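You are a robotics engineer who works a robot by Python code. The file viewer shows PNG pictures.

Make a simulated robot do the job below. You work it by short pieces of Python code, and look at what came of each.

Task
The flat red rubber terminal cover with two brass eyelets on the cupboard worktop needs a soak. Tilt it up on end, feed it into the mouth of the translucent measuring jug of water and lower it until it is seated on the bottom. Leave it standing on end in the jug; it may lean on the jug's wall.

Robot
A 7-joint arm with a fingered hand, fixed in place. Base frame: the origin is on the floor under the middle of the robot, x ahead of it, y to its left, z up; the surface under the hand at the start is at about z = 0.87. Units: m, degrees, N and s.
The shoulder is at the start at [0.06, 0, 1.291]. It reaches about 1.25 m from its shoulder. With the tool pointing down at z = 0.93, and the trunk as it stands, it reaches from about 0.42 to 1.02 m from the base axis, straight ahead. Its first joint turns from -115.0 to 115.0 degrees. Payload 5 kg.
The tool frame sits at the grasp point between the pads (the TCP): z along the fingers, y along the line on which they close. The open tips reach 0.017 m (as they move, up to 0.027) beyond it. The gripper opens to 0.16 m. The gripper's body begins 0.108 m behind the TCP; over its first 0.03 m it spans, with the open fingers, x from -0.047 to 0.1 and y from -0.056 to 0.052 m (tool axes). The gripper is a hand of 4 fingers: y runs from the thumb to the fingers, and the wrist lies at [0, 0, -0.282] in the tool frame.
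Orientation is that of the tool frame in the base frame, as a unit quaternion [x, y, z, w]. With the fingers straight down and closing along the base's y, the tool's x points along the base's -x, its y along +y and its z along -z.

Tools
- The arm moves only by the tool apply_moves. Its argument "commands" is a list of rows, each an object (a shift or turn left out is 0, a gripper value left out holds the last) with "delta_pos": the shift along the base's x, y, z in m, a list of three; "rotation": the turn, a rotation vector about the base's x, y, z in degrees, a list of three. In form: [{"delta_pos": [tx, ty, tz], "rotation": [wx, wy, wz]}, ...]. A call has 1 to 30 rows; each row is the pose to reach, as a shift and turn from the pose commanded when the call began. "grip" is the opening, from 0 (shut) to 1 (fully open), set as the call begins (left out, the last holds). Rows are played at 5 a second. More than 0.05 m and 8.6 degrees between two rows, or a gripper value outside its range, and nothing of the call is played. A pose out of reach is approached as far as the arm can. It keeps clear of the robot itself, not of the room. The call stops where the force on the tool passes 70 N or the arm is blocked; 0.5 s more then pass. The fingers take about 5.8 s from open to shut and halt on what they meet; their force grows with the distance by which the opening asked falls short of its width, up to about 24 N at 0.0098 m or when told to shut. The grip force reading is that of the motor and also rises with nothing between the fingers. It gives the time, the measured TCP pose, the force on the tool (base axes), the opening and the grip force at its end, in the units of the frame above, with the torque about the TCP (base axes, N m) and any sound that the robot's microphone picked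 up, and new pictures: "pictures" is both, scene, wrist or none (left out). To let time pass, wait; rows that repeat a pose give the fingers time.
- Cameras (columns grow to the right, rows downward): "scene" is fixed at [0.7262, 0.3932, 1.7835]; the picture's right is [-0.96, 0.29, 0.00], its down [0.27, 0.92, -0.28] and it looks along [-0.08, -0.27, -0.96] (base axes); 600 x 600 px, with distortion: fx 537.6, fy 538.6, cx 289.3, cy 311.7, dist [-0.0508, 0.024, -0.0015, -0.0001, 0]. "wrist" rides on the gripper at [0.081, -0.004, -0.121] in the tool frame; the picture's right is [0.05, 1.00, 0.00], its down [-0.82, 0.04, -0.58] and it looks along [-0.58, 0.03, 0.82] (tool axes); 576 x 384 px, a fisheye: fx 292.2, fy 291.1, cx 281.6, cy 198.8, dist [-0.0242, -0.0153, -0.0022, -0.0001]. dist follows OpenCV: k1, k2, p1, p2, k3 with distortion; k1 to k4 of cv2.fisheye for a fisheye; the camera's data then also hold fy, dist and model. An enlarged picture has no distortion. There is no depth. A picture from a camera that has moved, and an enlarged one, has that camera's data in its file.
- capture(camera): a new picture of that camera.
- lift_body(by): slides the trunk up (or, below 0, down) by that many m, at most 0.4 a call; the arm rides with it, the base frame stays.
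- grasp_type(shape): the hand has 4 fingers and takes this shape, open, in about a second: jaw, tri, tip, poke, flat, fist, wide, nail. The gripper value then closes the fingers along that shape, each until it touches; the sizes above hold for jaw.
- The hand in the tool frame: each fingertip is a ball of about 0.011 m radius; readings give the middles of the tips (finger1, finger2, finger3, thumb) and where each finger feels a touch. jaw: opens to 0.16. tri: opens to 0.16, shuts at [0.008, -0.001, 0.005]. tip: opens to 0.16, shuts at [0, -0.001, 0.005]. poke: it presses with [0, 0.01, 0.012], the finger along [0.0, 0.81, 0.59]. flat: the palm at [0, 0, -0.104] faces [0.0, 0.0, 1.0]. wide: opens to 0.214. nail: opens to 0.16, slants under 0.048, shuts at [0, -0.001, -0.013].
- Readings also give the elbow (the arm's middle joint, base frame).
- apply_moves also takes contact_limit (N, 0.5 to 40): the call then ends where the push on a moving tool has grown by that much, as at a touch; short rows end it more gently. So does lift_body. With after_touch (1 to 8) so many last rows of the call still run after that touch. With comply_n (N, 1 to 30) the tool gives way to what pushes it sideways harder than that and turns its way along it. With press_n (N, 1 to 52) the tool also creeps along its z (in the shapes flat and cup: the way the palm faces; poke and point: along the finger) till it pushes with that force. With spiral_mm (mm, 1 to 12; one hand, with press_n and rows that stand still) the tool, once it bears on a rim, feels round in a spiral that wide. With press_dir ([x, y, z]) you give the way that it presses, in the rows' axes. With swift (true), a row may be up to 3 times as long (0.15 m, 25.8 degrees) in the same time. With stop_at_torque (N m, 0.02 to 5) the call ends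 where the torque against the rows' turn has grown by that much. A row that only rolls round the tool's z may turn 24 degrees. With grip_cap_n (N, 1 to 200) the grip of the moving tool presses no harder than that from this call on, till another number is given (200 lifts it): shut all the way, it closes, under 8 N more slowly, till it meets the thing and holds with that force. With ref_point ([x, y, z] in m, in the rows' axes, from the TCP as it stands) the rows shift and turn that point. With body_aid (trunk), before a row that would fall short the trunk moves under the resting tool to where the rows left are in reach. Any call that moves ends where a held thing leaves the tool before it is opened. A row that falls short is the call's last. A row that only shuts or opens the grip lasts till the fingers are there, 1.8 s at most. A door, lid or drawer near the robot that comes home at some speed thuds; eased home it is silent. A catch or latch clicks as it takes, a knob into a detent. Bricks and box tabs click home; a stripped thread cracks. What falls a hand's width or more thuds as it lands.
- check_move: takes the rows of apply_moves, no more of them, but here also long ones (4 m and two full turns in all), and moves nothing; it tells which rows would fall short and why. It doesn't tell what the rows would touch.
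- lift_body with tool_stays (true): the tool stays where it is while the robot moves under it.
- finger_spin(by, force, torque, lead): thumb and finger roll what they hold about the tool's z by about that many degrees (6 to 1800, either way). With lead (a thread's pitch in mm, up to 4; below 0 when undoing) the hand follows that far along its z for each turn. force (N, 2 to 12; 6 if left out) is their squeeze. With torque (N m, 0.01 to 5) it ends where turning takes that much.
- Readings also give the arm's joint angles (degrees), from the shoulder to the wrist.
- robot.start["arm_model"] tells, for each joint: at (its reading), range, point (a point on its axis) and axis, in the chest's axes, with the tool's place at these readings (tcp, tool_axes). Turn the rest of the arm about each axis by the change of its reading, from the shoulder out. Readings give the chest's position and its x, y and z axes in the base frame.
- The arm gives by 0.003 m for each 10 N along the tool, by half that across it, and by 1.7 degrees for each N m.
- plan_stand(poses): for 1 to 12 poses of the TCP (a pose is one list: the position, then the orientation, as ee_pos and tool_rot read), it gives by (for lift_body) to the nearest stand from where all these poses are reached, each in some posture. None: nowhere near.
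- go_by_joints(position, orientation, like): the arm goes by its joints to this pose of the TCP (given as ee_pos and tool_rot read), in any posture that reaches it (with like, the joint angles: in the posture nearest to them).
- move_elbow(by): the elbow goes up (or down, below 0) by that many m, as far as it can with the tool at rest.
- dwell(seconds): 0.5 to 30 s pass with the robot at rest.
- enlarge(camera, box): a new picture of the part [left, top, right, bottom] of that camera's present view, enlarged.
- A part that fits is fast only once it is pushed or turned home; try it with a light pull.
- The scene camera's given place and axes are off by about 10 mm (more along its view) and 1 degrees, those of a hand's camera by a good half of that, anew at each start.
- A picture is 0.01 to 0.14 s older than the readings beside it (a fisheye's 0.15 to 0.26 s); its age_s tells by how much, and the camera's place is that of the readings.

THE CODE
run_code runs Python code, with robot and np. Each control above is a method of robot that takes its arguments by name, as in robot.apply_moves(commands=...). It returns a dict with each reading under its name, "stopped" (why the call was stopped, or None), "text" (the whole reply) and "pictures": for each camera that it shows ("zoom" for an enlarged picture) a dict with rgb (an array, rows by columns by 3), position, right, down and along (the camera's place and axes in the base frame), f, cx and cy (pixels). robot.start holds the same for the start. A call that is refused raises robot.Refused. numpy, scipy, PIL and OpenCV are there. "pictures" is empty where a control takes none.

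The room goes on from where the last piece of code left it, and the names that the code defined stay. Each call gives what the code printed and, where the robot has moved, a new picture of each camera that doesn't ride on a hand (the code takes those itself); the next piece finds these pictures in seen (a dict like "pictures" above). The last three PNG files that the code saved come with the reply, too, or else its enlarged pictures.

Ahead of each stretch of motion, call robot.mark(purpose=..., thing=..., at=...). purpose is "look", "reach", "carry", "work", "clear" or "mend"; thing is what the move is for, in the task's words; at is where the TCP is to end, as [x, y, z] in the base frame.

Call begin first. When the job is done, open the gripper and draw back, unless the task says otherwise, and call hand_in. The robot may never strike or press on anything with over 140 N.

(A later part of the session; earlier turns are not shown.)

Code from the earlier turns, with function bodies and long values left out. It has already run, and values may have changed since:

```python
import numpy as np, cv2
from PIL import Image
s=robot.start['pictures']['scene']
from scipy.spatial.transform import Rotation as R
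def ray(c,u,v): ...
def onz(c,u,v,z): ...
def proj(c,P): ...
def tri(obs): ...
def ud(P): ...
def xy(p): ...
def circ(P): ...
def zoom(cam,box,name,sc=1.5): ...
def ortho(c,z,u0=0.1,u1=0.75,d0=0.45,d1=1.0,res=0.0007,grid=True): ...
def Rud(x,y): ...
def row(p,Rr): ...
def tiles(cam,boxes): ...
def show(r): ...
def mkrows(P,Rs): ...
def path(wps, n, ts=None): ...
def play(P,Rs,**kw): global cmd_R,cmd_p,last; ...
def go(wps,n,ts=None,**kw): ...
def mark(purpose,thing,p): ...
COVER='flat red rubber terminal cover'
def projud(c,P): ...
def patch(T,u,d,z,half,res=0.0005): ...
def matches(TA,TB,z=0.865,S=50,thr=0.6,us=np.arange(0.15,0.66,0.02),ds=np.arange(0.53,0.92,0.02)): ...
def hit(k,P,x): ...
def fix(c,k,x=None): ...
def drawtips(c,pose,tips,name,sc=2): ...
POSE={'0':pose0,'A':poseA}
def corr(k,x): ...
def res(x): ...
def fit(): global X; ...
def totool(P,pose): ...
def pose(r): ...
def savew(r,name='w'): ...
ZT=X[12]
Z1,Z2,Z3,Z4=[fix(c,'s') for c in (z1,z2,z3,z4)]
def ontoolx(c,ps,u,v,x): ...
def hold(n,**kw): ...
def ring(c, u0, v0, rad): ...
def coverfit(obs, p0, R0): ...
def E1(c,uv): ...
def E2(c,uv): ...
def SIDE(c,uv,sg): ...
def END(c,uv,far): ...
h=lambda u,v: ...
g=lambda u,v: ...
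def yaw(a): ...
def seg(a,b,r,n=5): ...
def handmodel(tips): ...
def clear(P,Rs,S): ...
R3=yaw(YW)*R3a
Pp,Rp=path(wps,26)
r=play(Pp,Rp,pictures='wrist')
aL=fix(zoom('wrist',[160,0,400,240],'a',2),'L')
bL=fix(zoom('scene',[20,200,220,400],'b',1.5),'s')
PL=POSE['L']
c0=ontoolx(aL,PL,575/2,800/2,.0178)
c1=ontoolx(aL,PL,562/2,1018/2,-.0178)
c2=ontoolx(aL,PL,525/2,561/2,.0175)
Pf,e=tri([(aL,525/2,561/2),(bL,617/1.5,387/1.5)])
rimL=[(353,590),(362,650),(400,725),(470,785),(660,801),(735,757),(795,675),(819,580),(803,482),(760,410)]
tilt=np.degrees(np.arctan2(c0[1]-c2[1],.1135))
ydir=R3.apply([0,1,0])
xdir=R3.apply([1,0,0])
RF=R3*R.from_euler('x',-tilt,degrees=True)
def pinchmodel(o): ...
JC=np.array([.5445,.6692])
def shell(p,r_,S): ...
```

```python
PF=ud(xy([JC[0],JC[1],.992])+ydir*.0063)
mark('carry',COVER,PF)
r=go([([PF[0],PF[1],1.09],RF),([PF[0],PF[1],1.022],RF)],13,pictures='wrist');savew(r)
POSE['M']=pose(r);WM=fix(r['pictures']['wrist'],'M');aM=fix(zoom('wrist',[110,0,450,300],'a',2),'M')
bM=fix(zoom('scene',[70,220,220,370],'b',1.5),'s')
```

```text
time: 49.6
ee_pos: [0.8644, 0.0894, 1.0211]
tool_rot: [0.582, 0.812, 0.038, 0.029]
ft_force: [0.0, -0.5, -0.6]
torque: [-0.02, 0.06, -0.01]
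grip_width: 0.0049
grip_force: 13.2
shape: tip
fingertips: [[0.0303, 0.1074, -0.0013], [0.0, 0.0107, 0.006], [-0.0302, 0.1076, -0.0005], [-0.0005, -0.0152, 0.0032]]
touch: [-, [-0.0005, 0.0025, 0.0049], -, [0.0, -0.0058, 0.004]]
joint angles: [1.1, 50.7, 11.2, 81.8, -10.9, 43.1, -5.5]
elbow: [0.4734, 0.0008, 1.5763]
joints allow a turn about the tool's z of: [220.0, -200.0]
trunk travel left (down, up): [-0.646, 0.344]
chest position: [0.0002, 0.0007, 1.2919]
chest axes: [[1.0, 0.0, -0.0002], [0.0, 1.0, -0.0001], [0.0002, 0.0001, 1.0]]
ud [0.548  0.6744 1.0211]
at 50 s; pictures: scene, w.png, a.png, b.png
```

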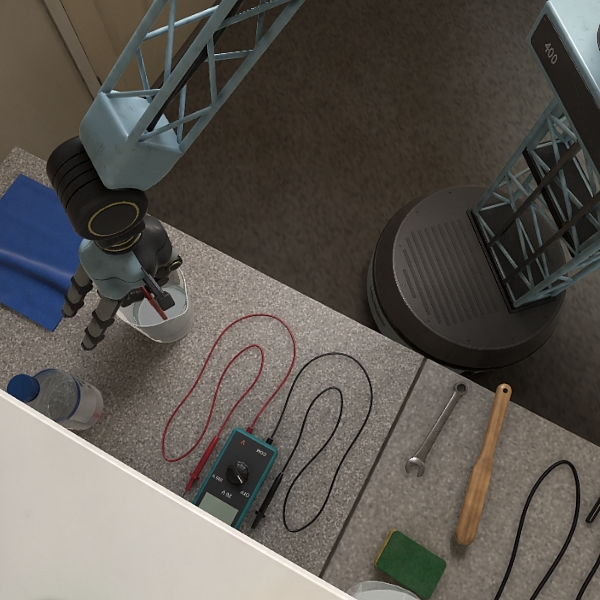

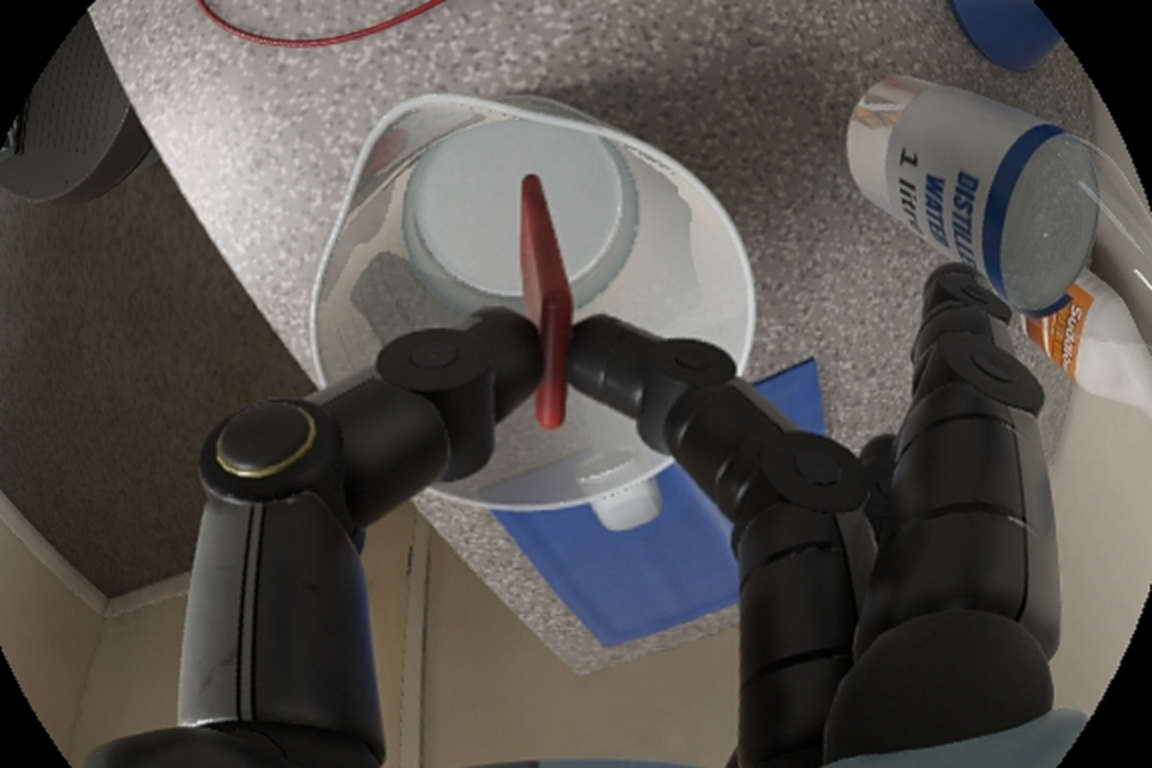

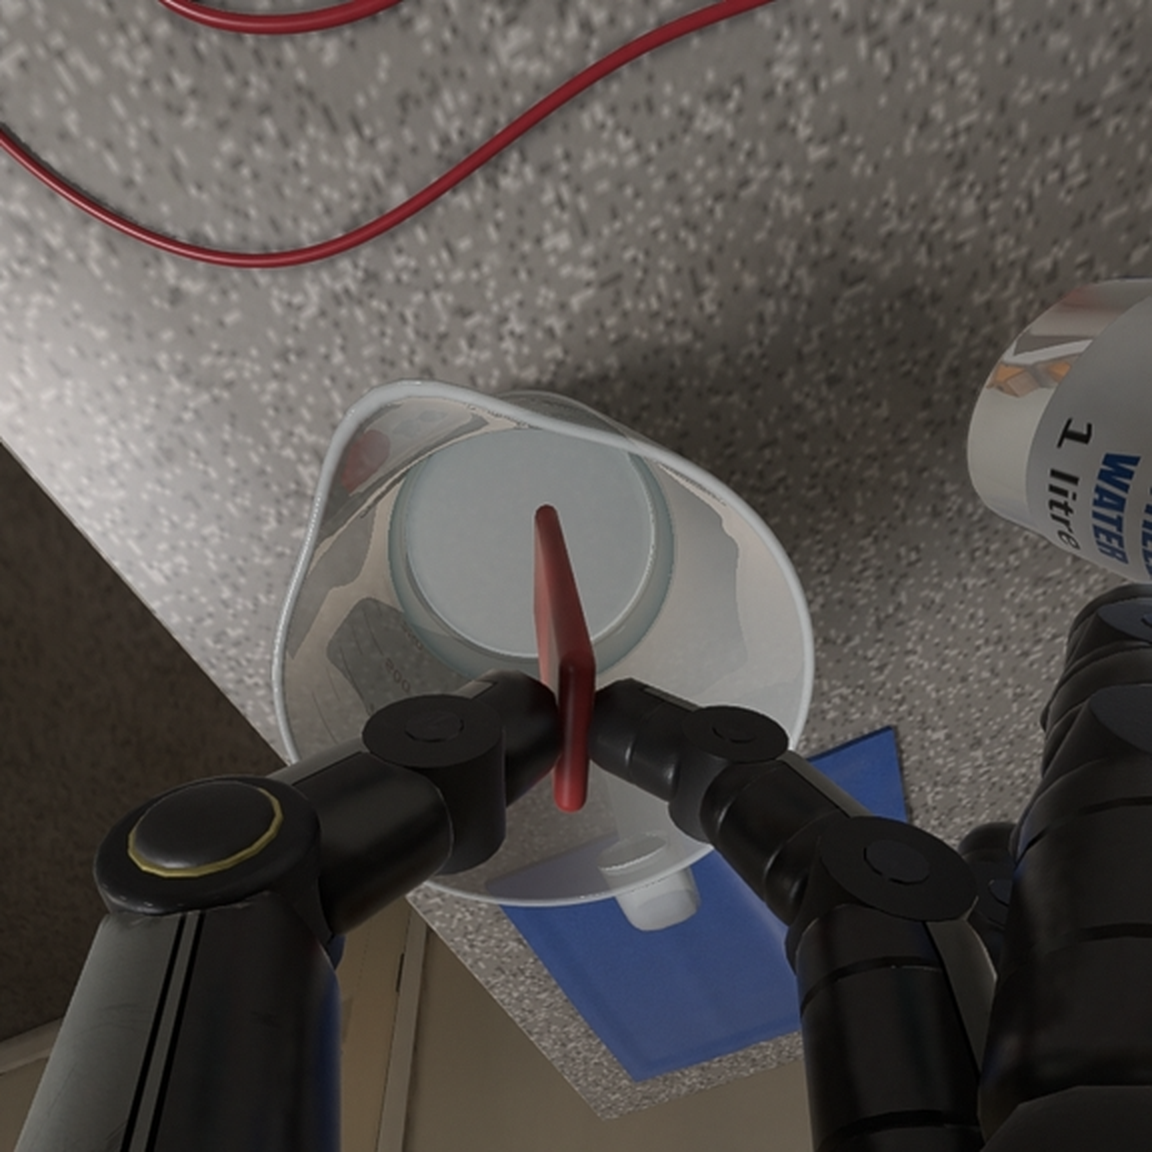

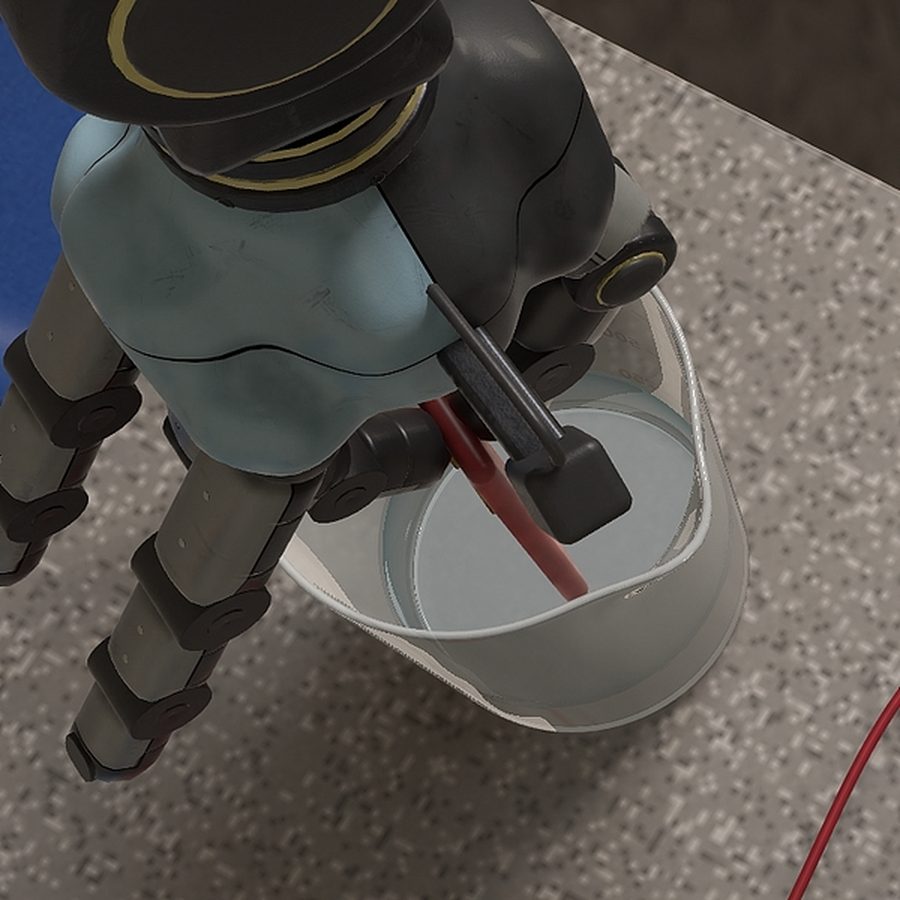

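```python
rimM=[(278,690),(291,750),(440,888),(530,903),(610,892),(700,853),(795,740),(809,650),(785,570),(735,500)]
cc=circ([ud(onz(aM,*h(*p),1.017)) for p in rimM]);print(cc)
offv=xy([*(ud(POSE['M'][0])[:2]-cc[0]),0]);print('offset along y, x',offv@ydir,offv@xdir)
adj=ydir*np.clip(.0063-offv@ydir,-.003,.003);PF2=ud(xy(PF)+adj)
r=go([([PF2[0],PF2[1],1.0],RF),([PF2[0],PF2[1],.986],RF)],16,ts=[0,.4,1],contact_limit=2.5,pictures='wrist');savew(r)
POSE['N']=pose(r);WN=fix(r['pictures']['wrist'],'N');aN=fix(zoom('wrist',[110,0,450,300],'a',2),'N')
bN=fix(zoom('scene',[70,220,220,370],'b',1.5),'s')
```

```text
(array([0.5436, 0.6704]), np.float64(0.0567), np.float64(0.0005))
offset along y, x 0.005591921821743396 -0.00215287474150784
time: 52.4
ee_pos: [0.8663, 0.0891, 0.9942]
tool_rot: [0.582, 0.812, 0.039, 0.029]
ft_force: [-0.4, 0.3, 0.9]
torque: [0.03, -0.01, -0.03]
grip_width: 0.0049
grip_force: 13.1
shape: tip
fingertips: [[0.0303, 0.1074, -0.0013], [0.0, 0.0107, 0.006], [-0.0302, 0.1076, -0.0005], [-0.0005, -0.0152, 0.0032]]
touch: [-, [0.0, 0.0019, 0.0043], -, [0.0008, -0.0047, 0.0044]]
joint angles: [0.8, 52.9, 10.8, 81.5, -11.2, 41.2, -5.4]
elbow: [0.4818, 0.0032, 1.5563]
joints allow a turn about the tool's z of: [220.0, -200.0]
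trunk travel left (down, up): [-0.646, 0.344]
chest position: [0.0002, 0.0007, 1.2918]
chest axes: [[1.0, 0.0, -0.0001], [0.0, 1.0, -0.0001], [0.0001, 0.0001, 1.0]]
stopped in row 11: the force on the tool changed by as much as was asked; the commanded pose now lies on the row's line, as far along as the tool got
ud [0.5496 0.6756 0.9942]
at 52 s; pictures: scene, w.png, a.png, b.png
```

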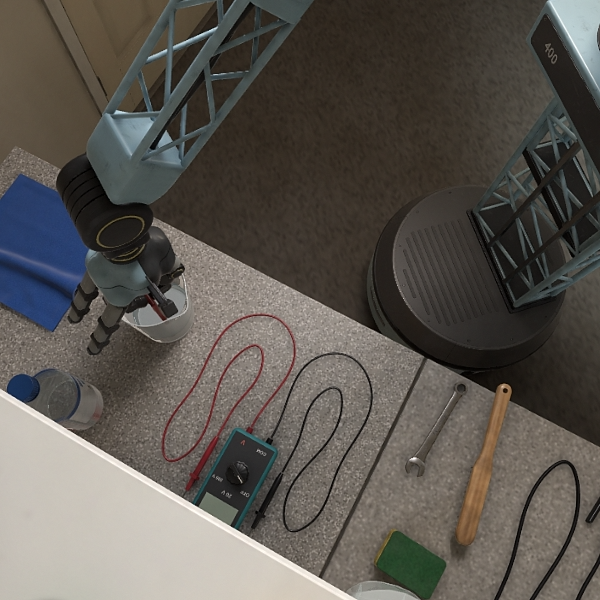

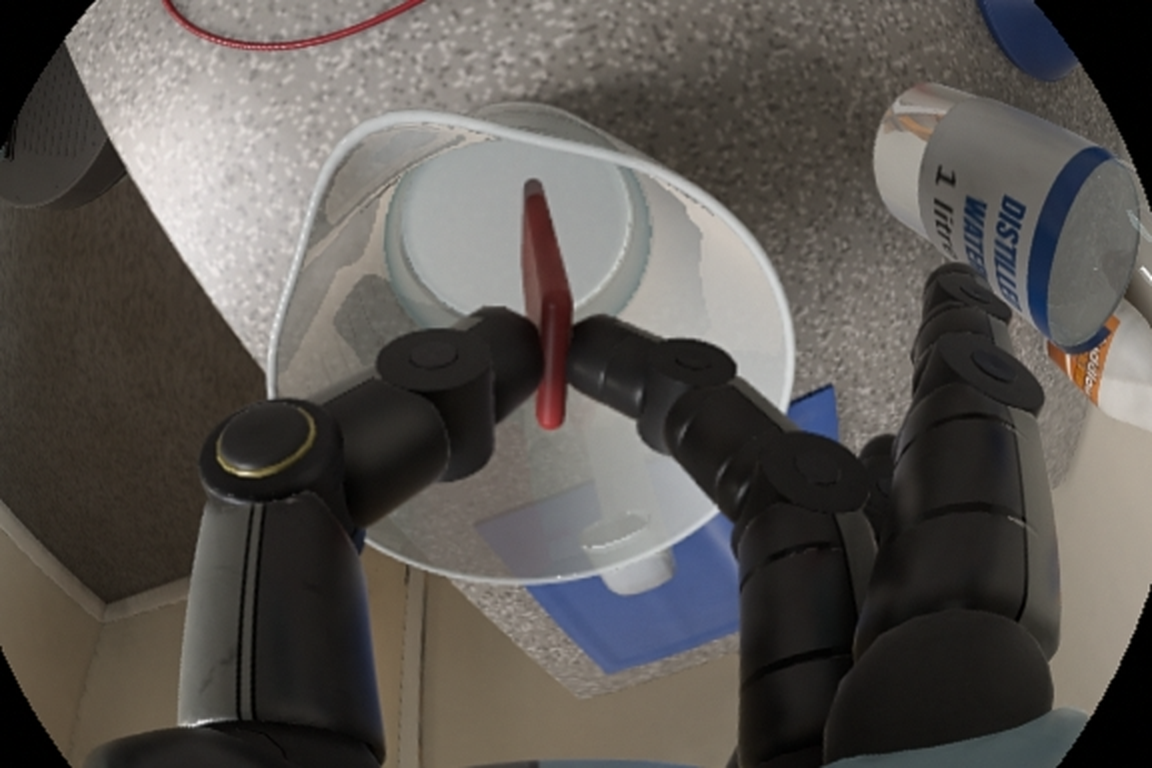

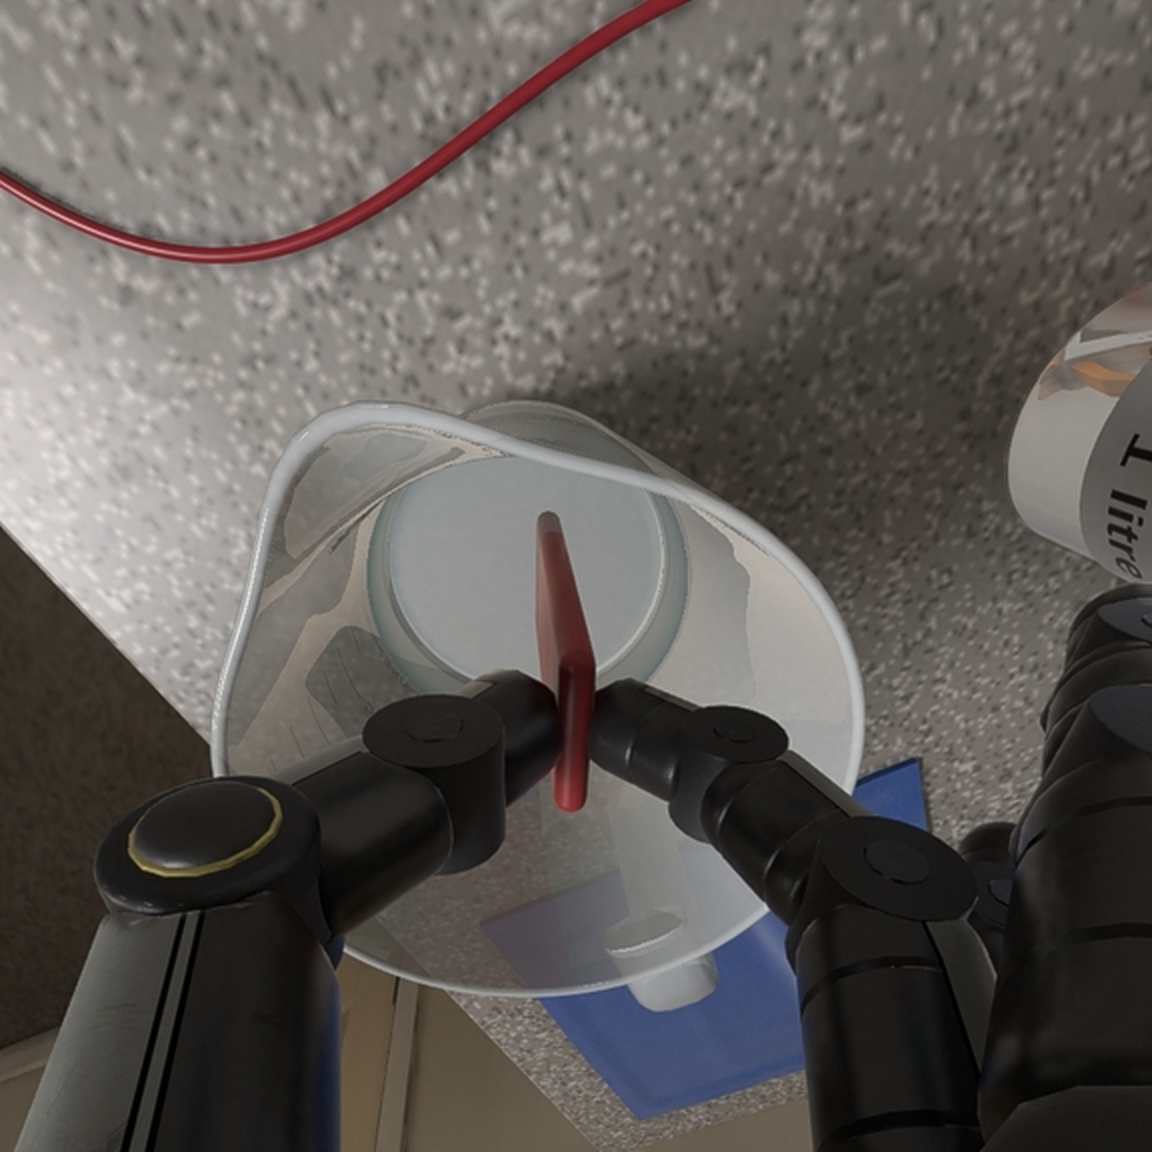

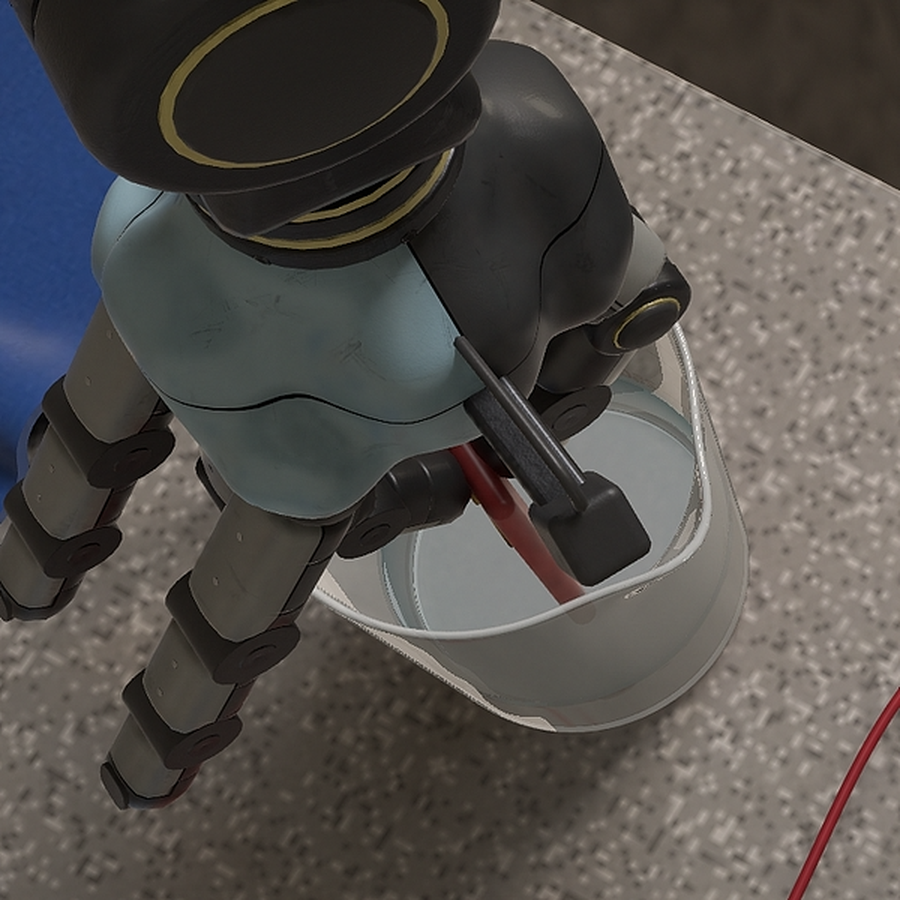

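```python
cmd_R=RF;cmd_p=xy([PF2[0],PF2[1],.9942])
OUT=[.47,.58,1.16]
mark('clear',COVER,OUT)
r=hold(2,grip=0.088)
aO=zoom('wrist',[200,60,360,220],'a',1.5)
if r['grip_width']>0.0115:
    r=go([([PF2[0],PF2[1],1.005],RF),([PF2[0],PF2[1],1.055],RF)],9,ts=[0,.4,1],pictures='wrist');savew(r)
```

```text
time: 54.1
ee_pos: [0.8656, 0.0906, 0.9931]
tool_rot: [0.582, 0.812, 0.039, 0.029]
ft_force: [-0.2, 0.2, 0.3]
mean force: [0.0, -0.1, 0.65]
torque: [0.01, -0.04, -0.02]
grip_width: 0.0133
grip_force: 0.0
shape: tip
fingertips: [[0.0301, 0.1228, -0.0131], [-0.0004, 0.0168, 0.0052], [-0.0305, 0.1237, -0.0128], [0.0001, -0.0199, 0.004]]
joint angles: [0.8, 52.8, 10.8, 81.6, -11.2, 41.1, -5.4]
elbow: [0.484, 0.0015, 1.5591]
joints allow a turn about the tool's z of: [220.0, -200.0]
trunk travel left (down, up): [-0.646, 0.344]
chest position: [0.0002, 0.0007, 1.2919]
chest axes: [[1.0, 0.0, -0.0001], [0.0, 1.0, -0.0001], [0.0001, 0.0001, 1.0]]
ud [0.548  0.6761 0.9931]
time: 56.3
ee_pos: [0.8644, 0.0893, 1.0551]
tool_rot: [0.581, 0.813, 0.039, 0.029]
ft_force: [0.5, 0.8, 0.8]
torque: [0.02, -0.04, -0.02]
grip_width: 0.0131
grip_force: 0.1
shape: tip
fingertips: [[0.03, 0.1235, -0.0149], [-0.0004, 0.0168, 0.0052], [-0.0302, 0.1241, -0.0144], [0.0001, -0.0199, 0.004]]
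joint angles: [1.2, 48.5, 11.4, 81.4, -10.3, 45.6, -5.9]
elbow: [0.4622, 0.0028, 1.5875]
joints allow a turn about the tool's z of: [220.0, -200.0]
trunk travel left (down, up): [-0.646, 0.344]
chest position: [0.0001, 0.0008, 1.2918]
chest axes: [[1.0, 0.0, -0.0001], [0.0, 1.0, -0.0001], [0.0001, 0.0001, 1.0]]
ud [0.5481 0.6744 1.0551]
at 56 s; pictures: scene, a.png, w.png
```

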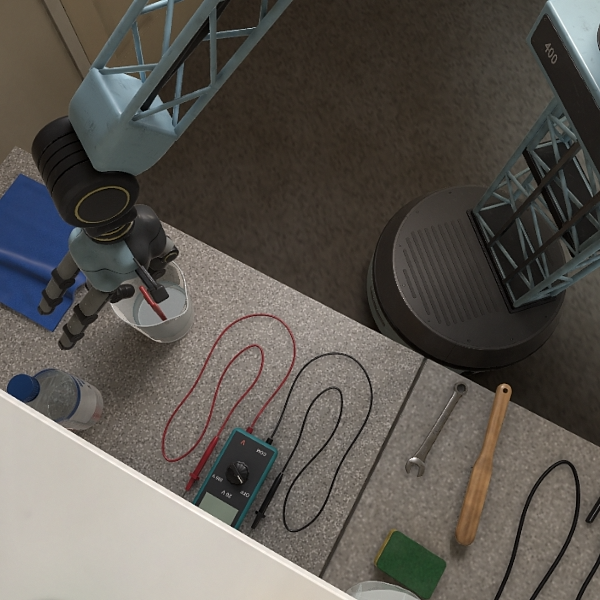

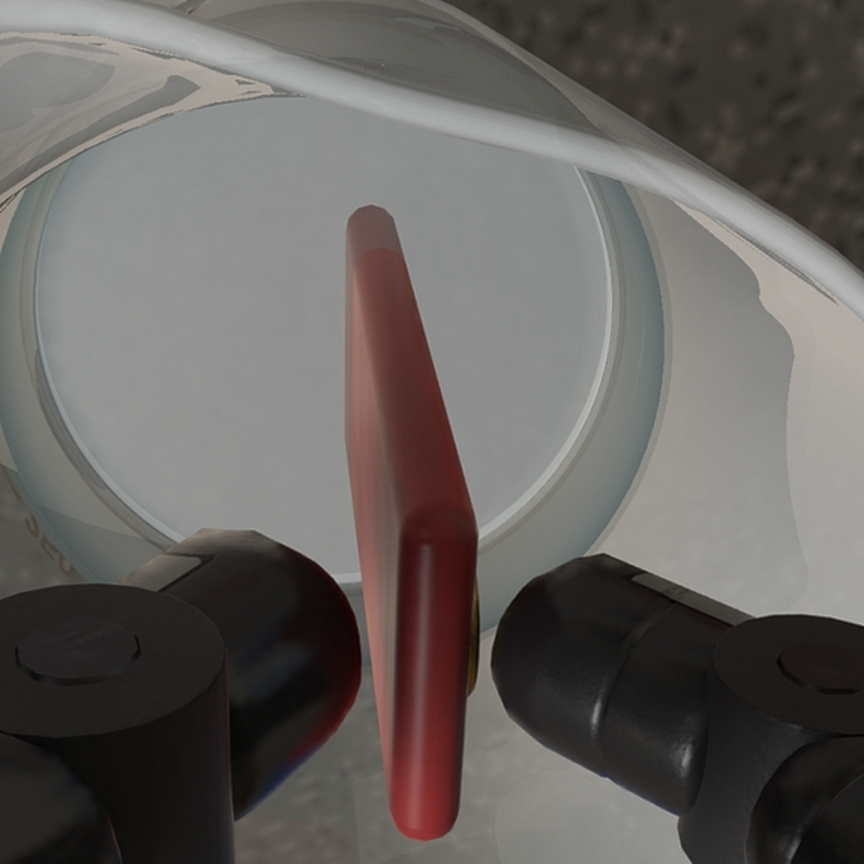

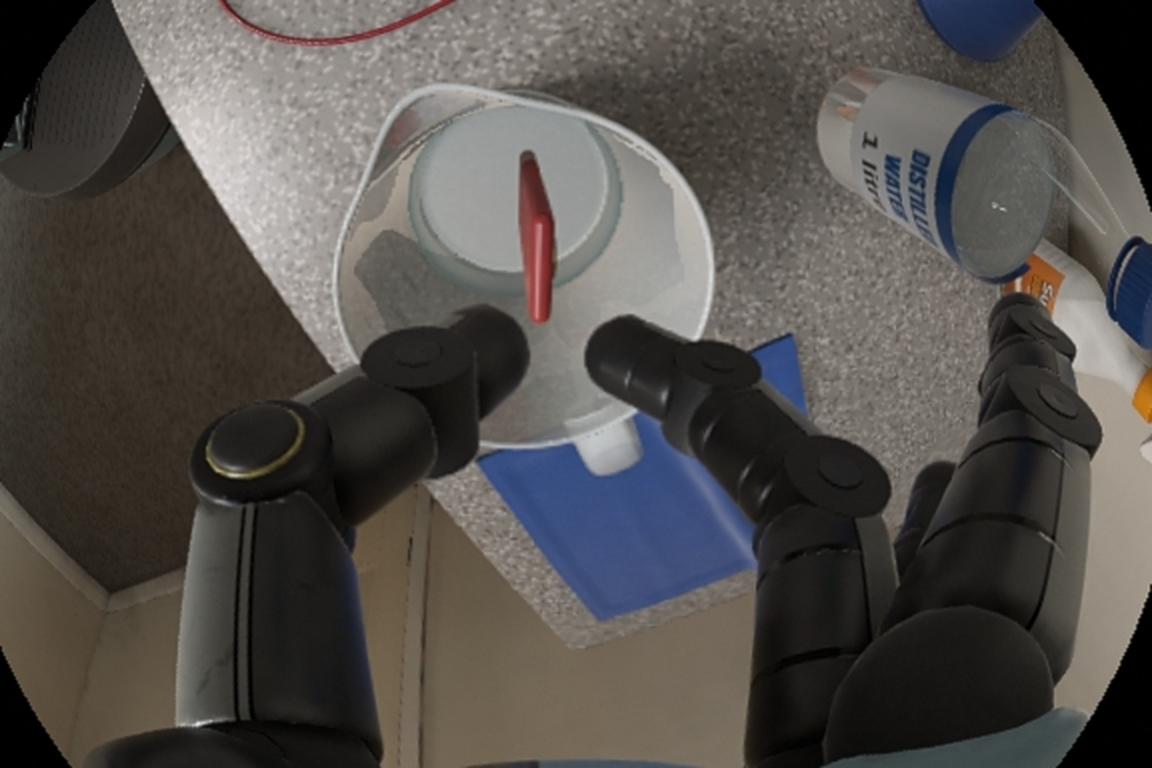

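```python
OUT=[.49,.55,1.17]
mark('clear',COVER,OUT)
r=go([([.538,.652,1.11],RF),(OUT,R3)],20,grip=1.0,pictures='wrist');savew(r)
bZ=fix(zoom('scene',[90,240,210,360],'b',1.5),'s')
sZ=robot.capture(camera='scene')['pictures']['scene']
Image.fromarray(np.hstack([s['rgb'],sZ['rgb']])).save('c.png')
```

```text
time: 60.5
ee_pos: [0.7356, 0.0407, 1.17]
tool_rot: [0.582, 0.813, 0.001, 0.001]
ft_force: [-0.3, 0.1, 0.4]
torque: [-0.01, 0.0, -0.01]
grip_width: 0.1601
grip_force: 0.0
shape: tip
fingertips: [[0.03, 0.1235, -0.0149], [-0.0003, 0.0914, 0.0066], [-0.0302, 0.1241, -0.0144], [0.0004, -0.0929, 0.004]]
joint angles: [5.8, 30.5, 12.5, 98.1, -7.9, 52.0, -9.0]
elbow: [0.3499, -0.022, 1.7008]
joints allow a turn about the tool's z of: [230.0, -200.0]
trunk travel left (down, up): [-0.646, 0.344]
chest position: [-0.0001, 0.0006, 1.2919]
chest axes: [[1.0, 0.0, 0.0001], [0.0, 1.0, 0.0], [-0.0001, 0.0, 1.0]]
ud [0.4914 0.5489 1.17  ]
at 61 s; pictures: scene, w.png, b.png, c.png
```

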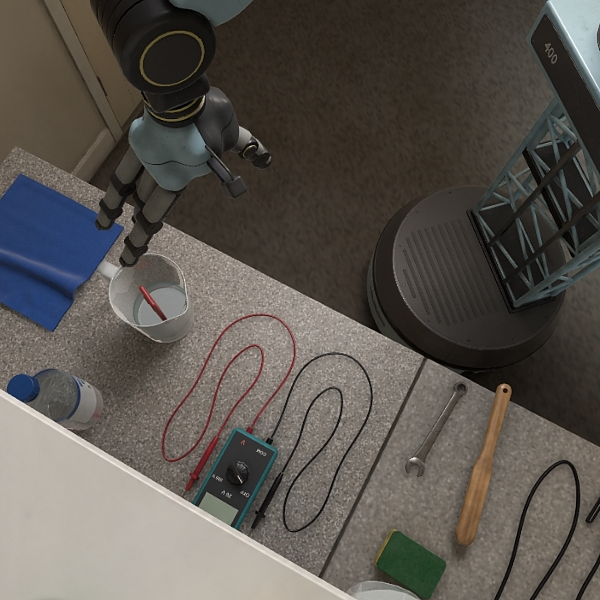

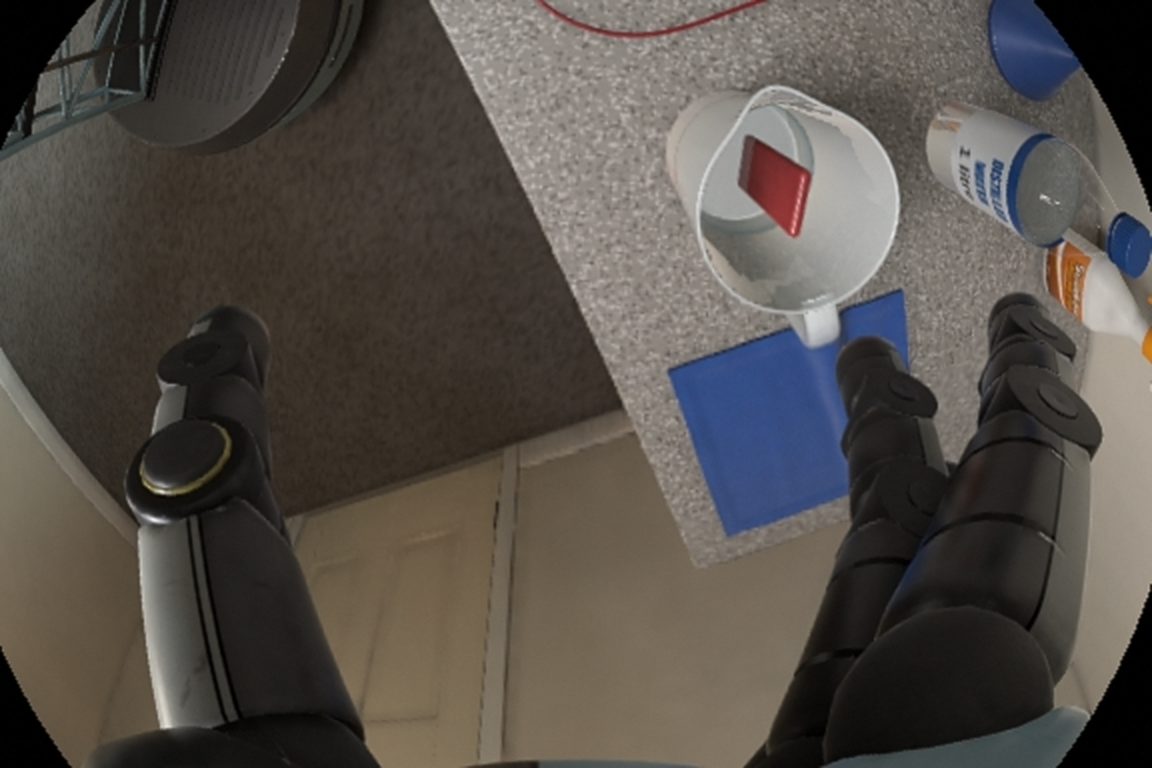

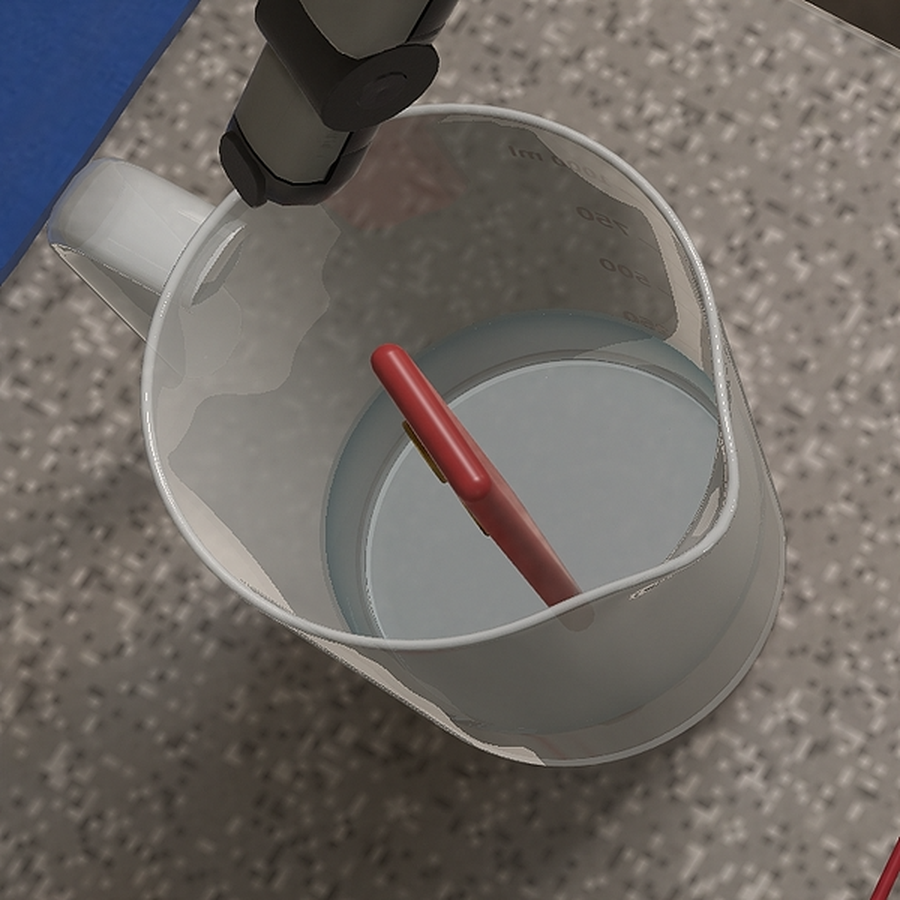

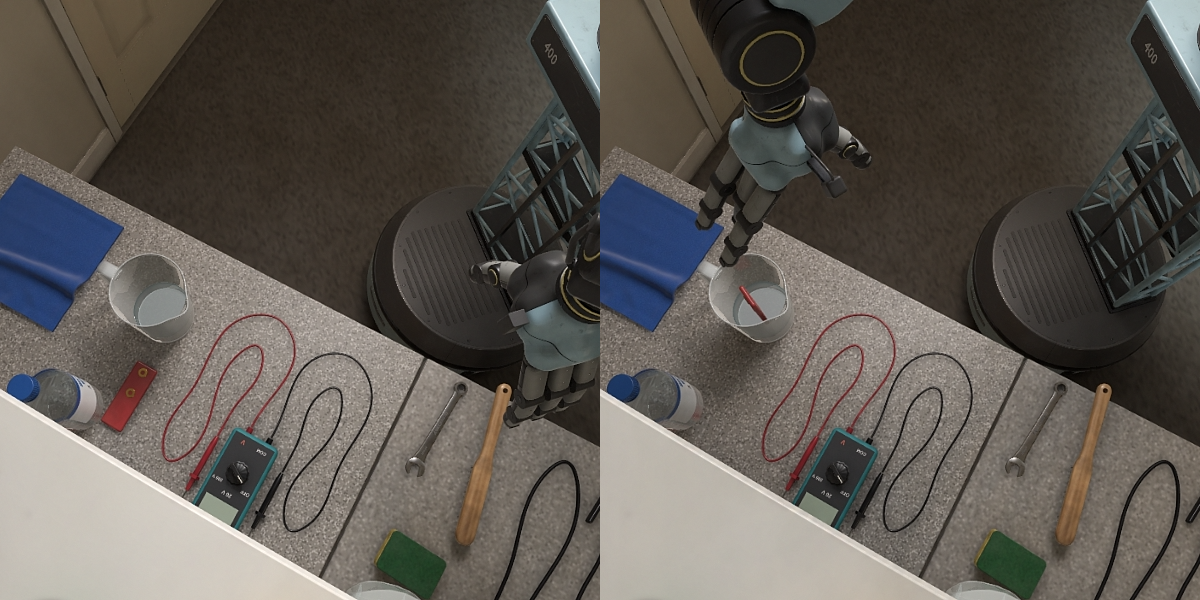

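Request:
hand_in()

```text
Handed in.
```

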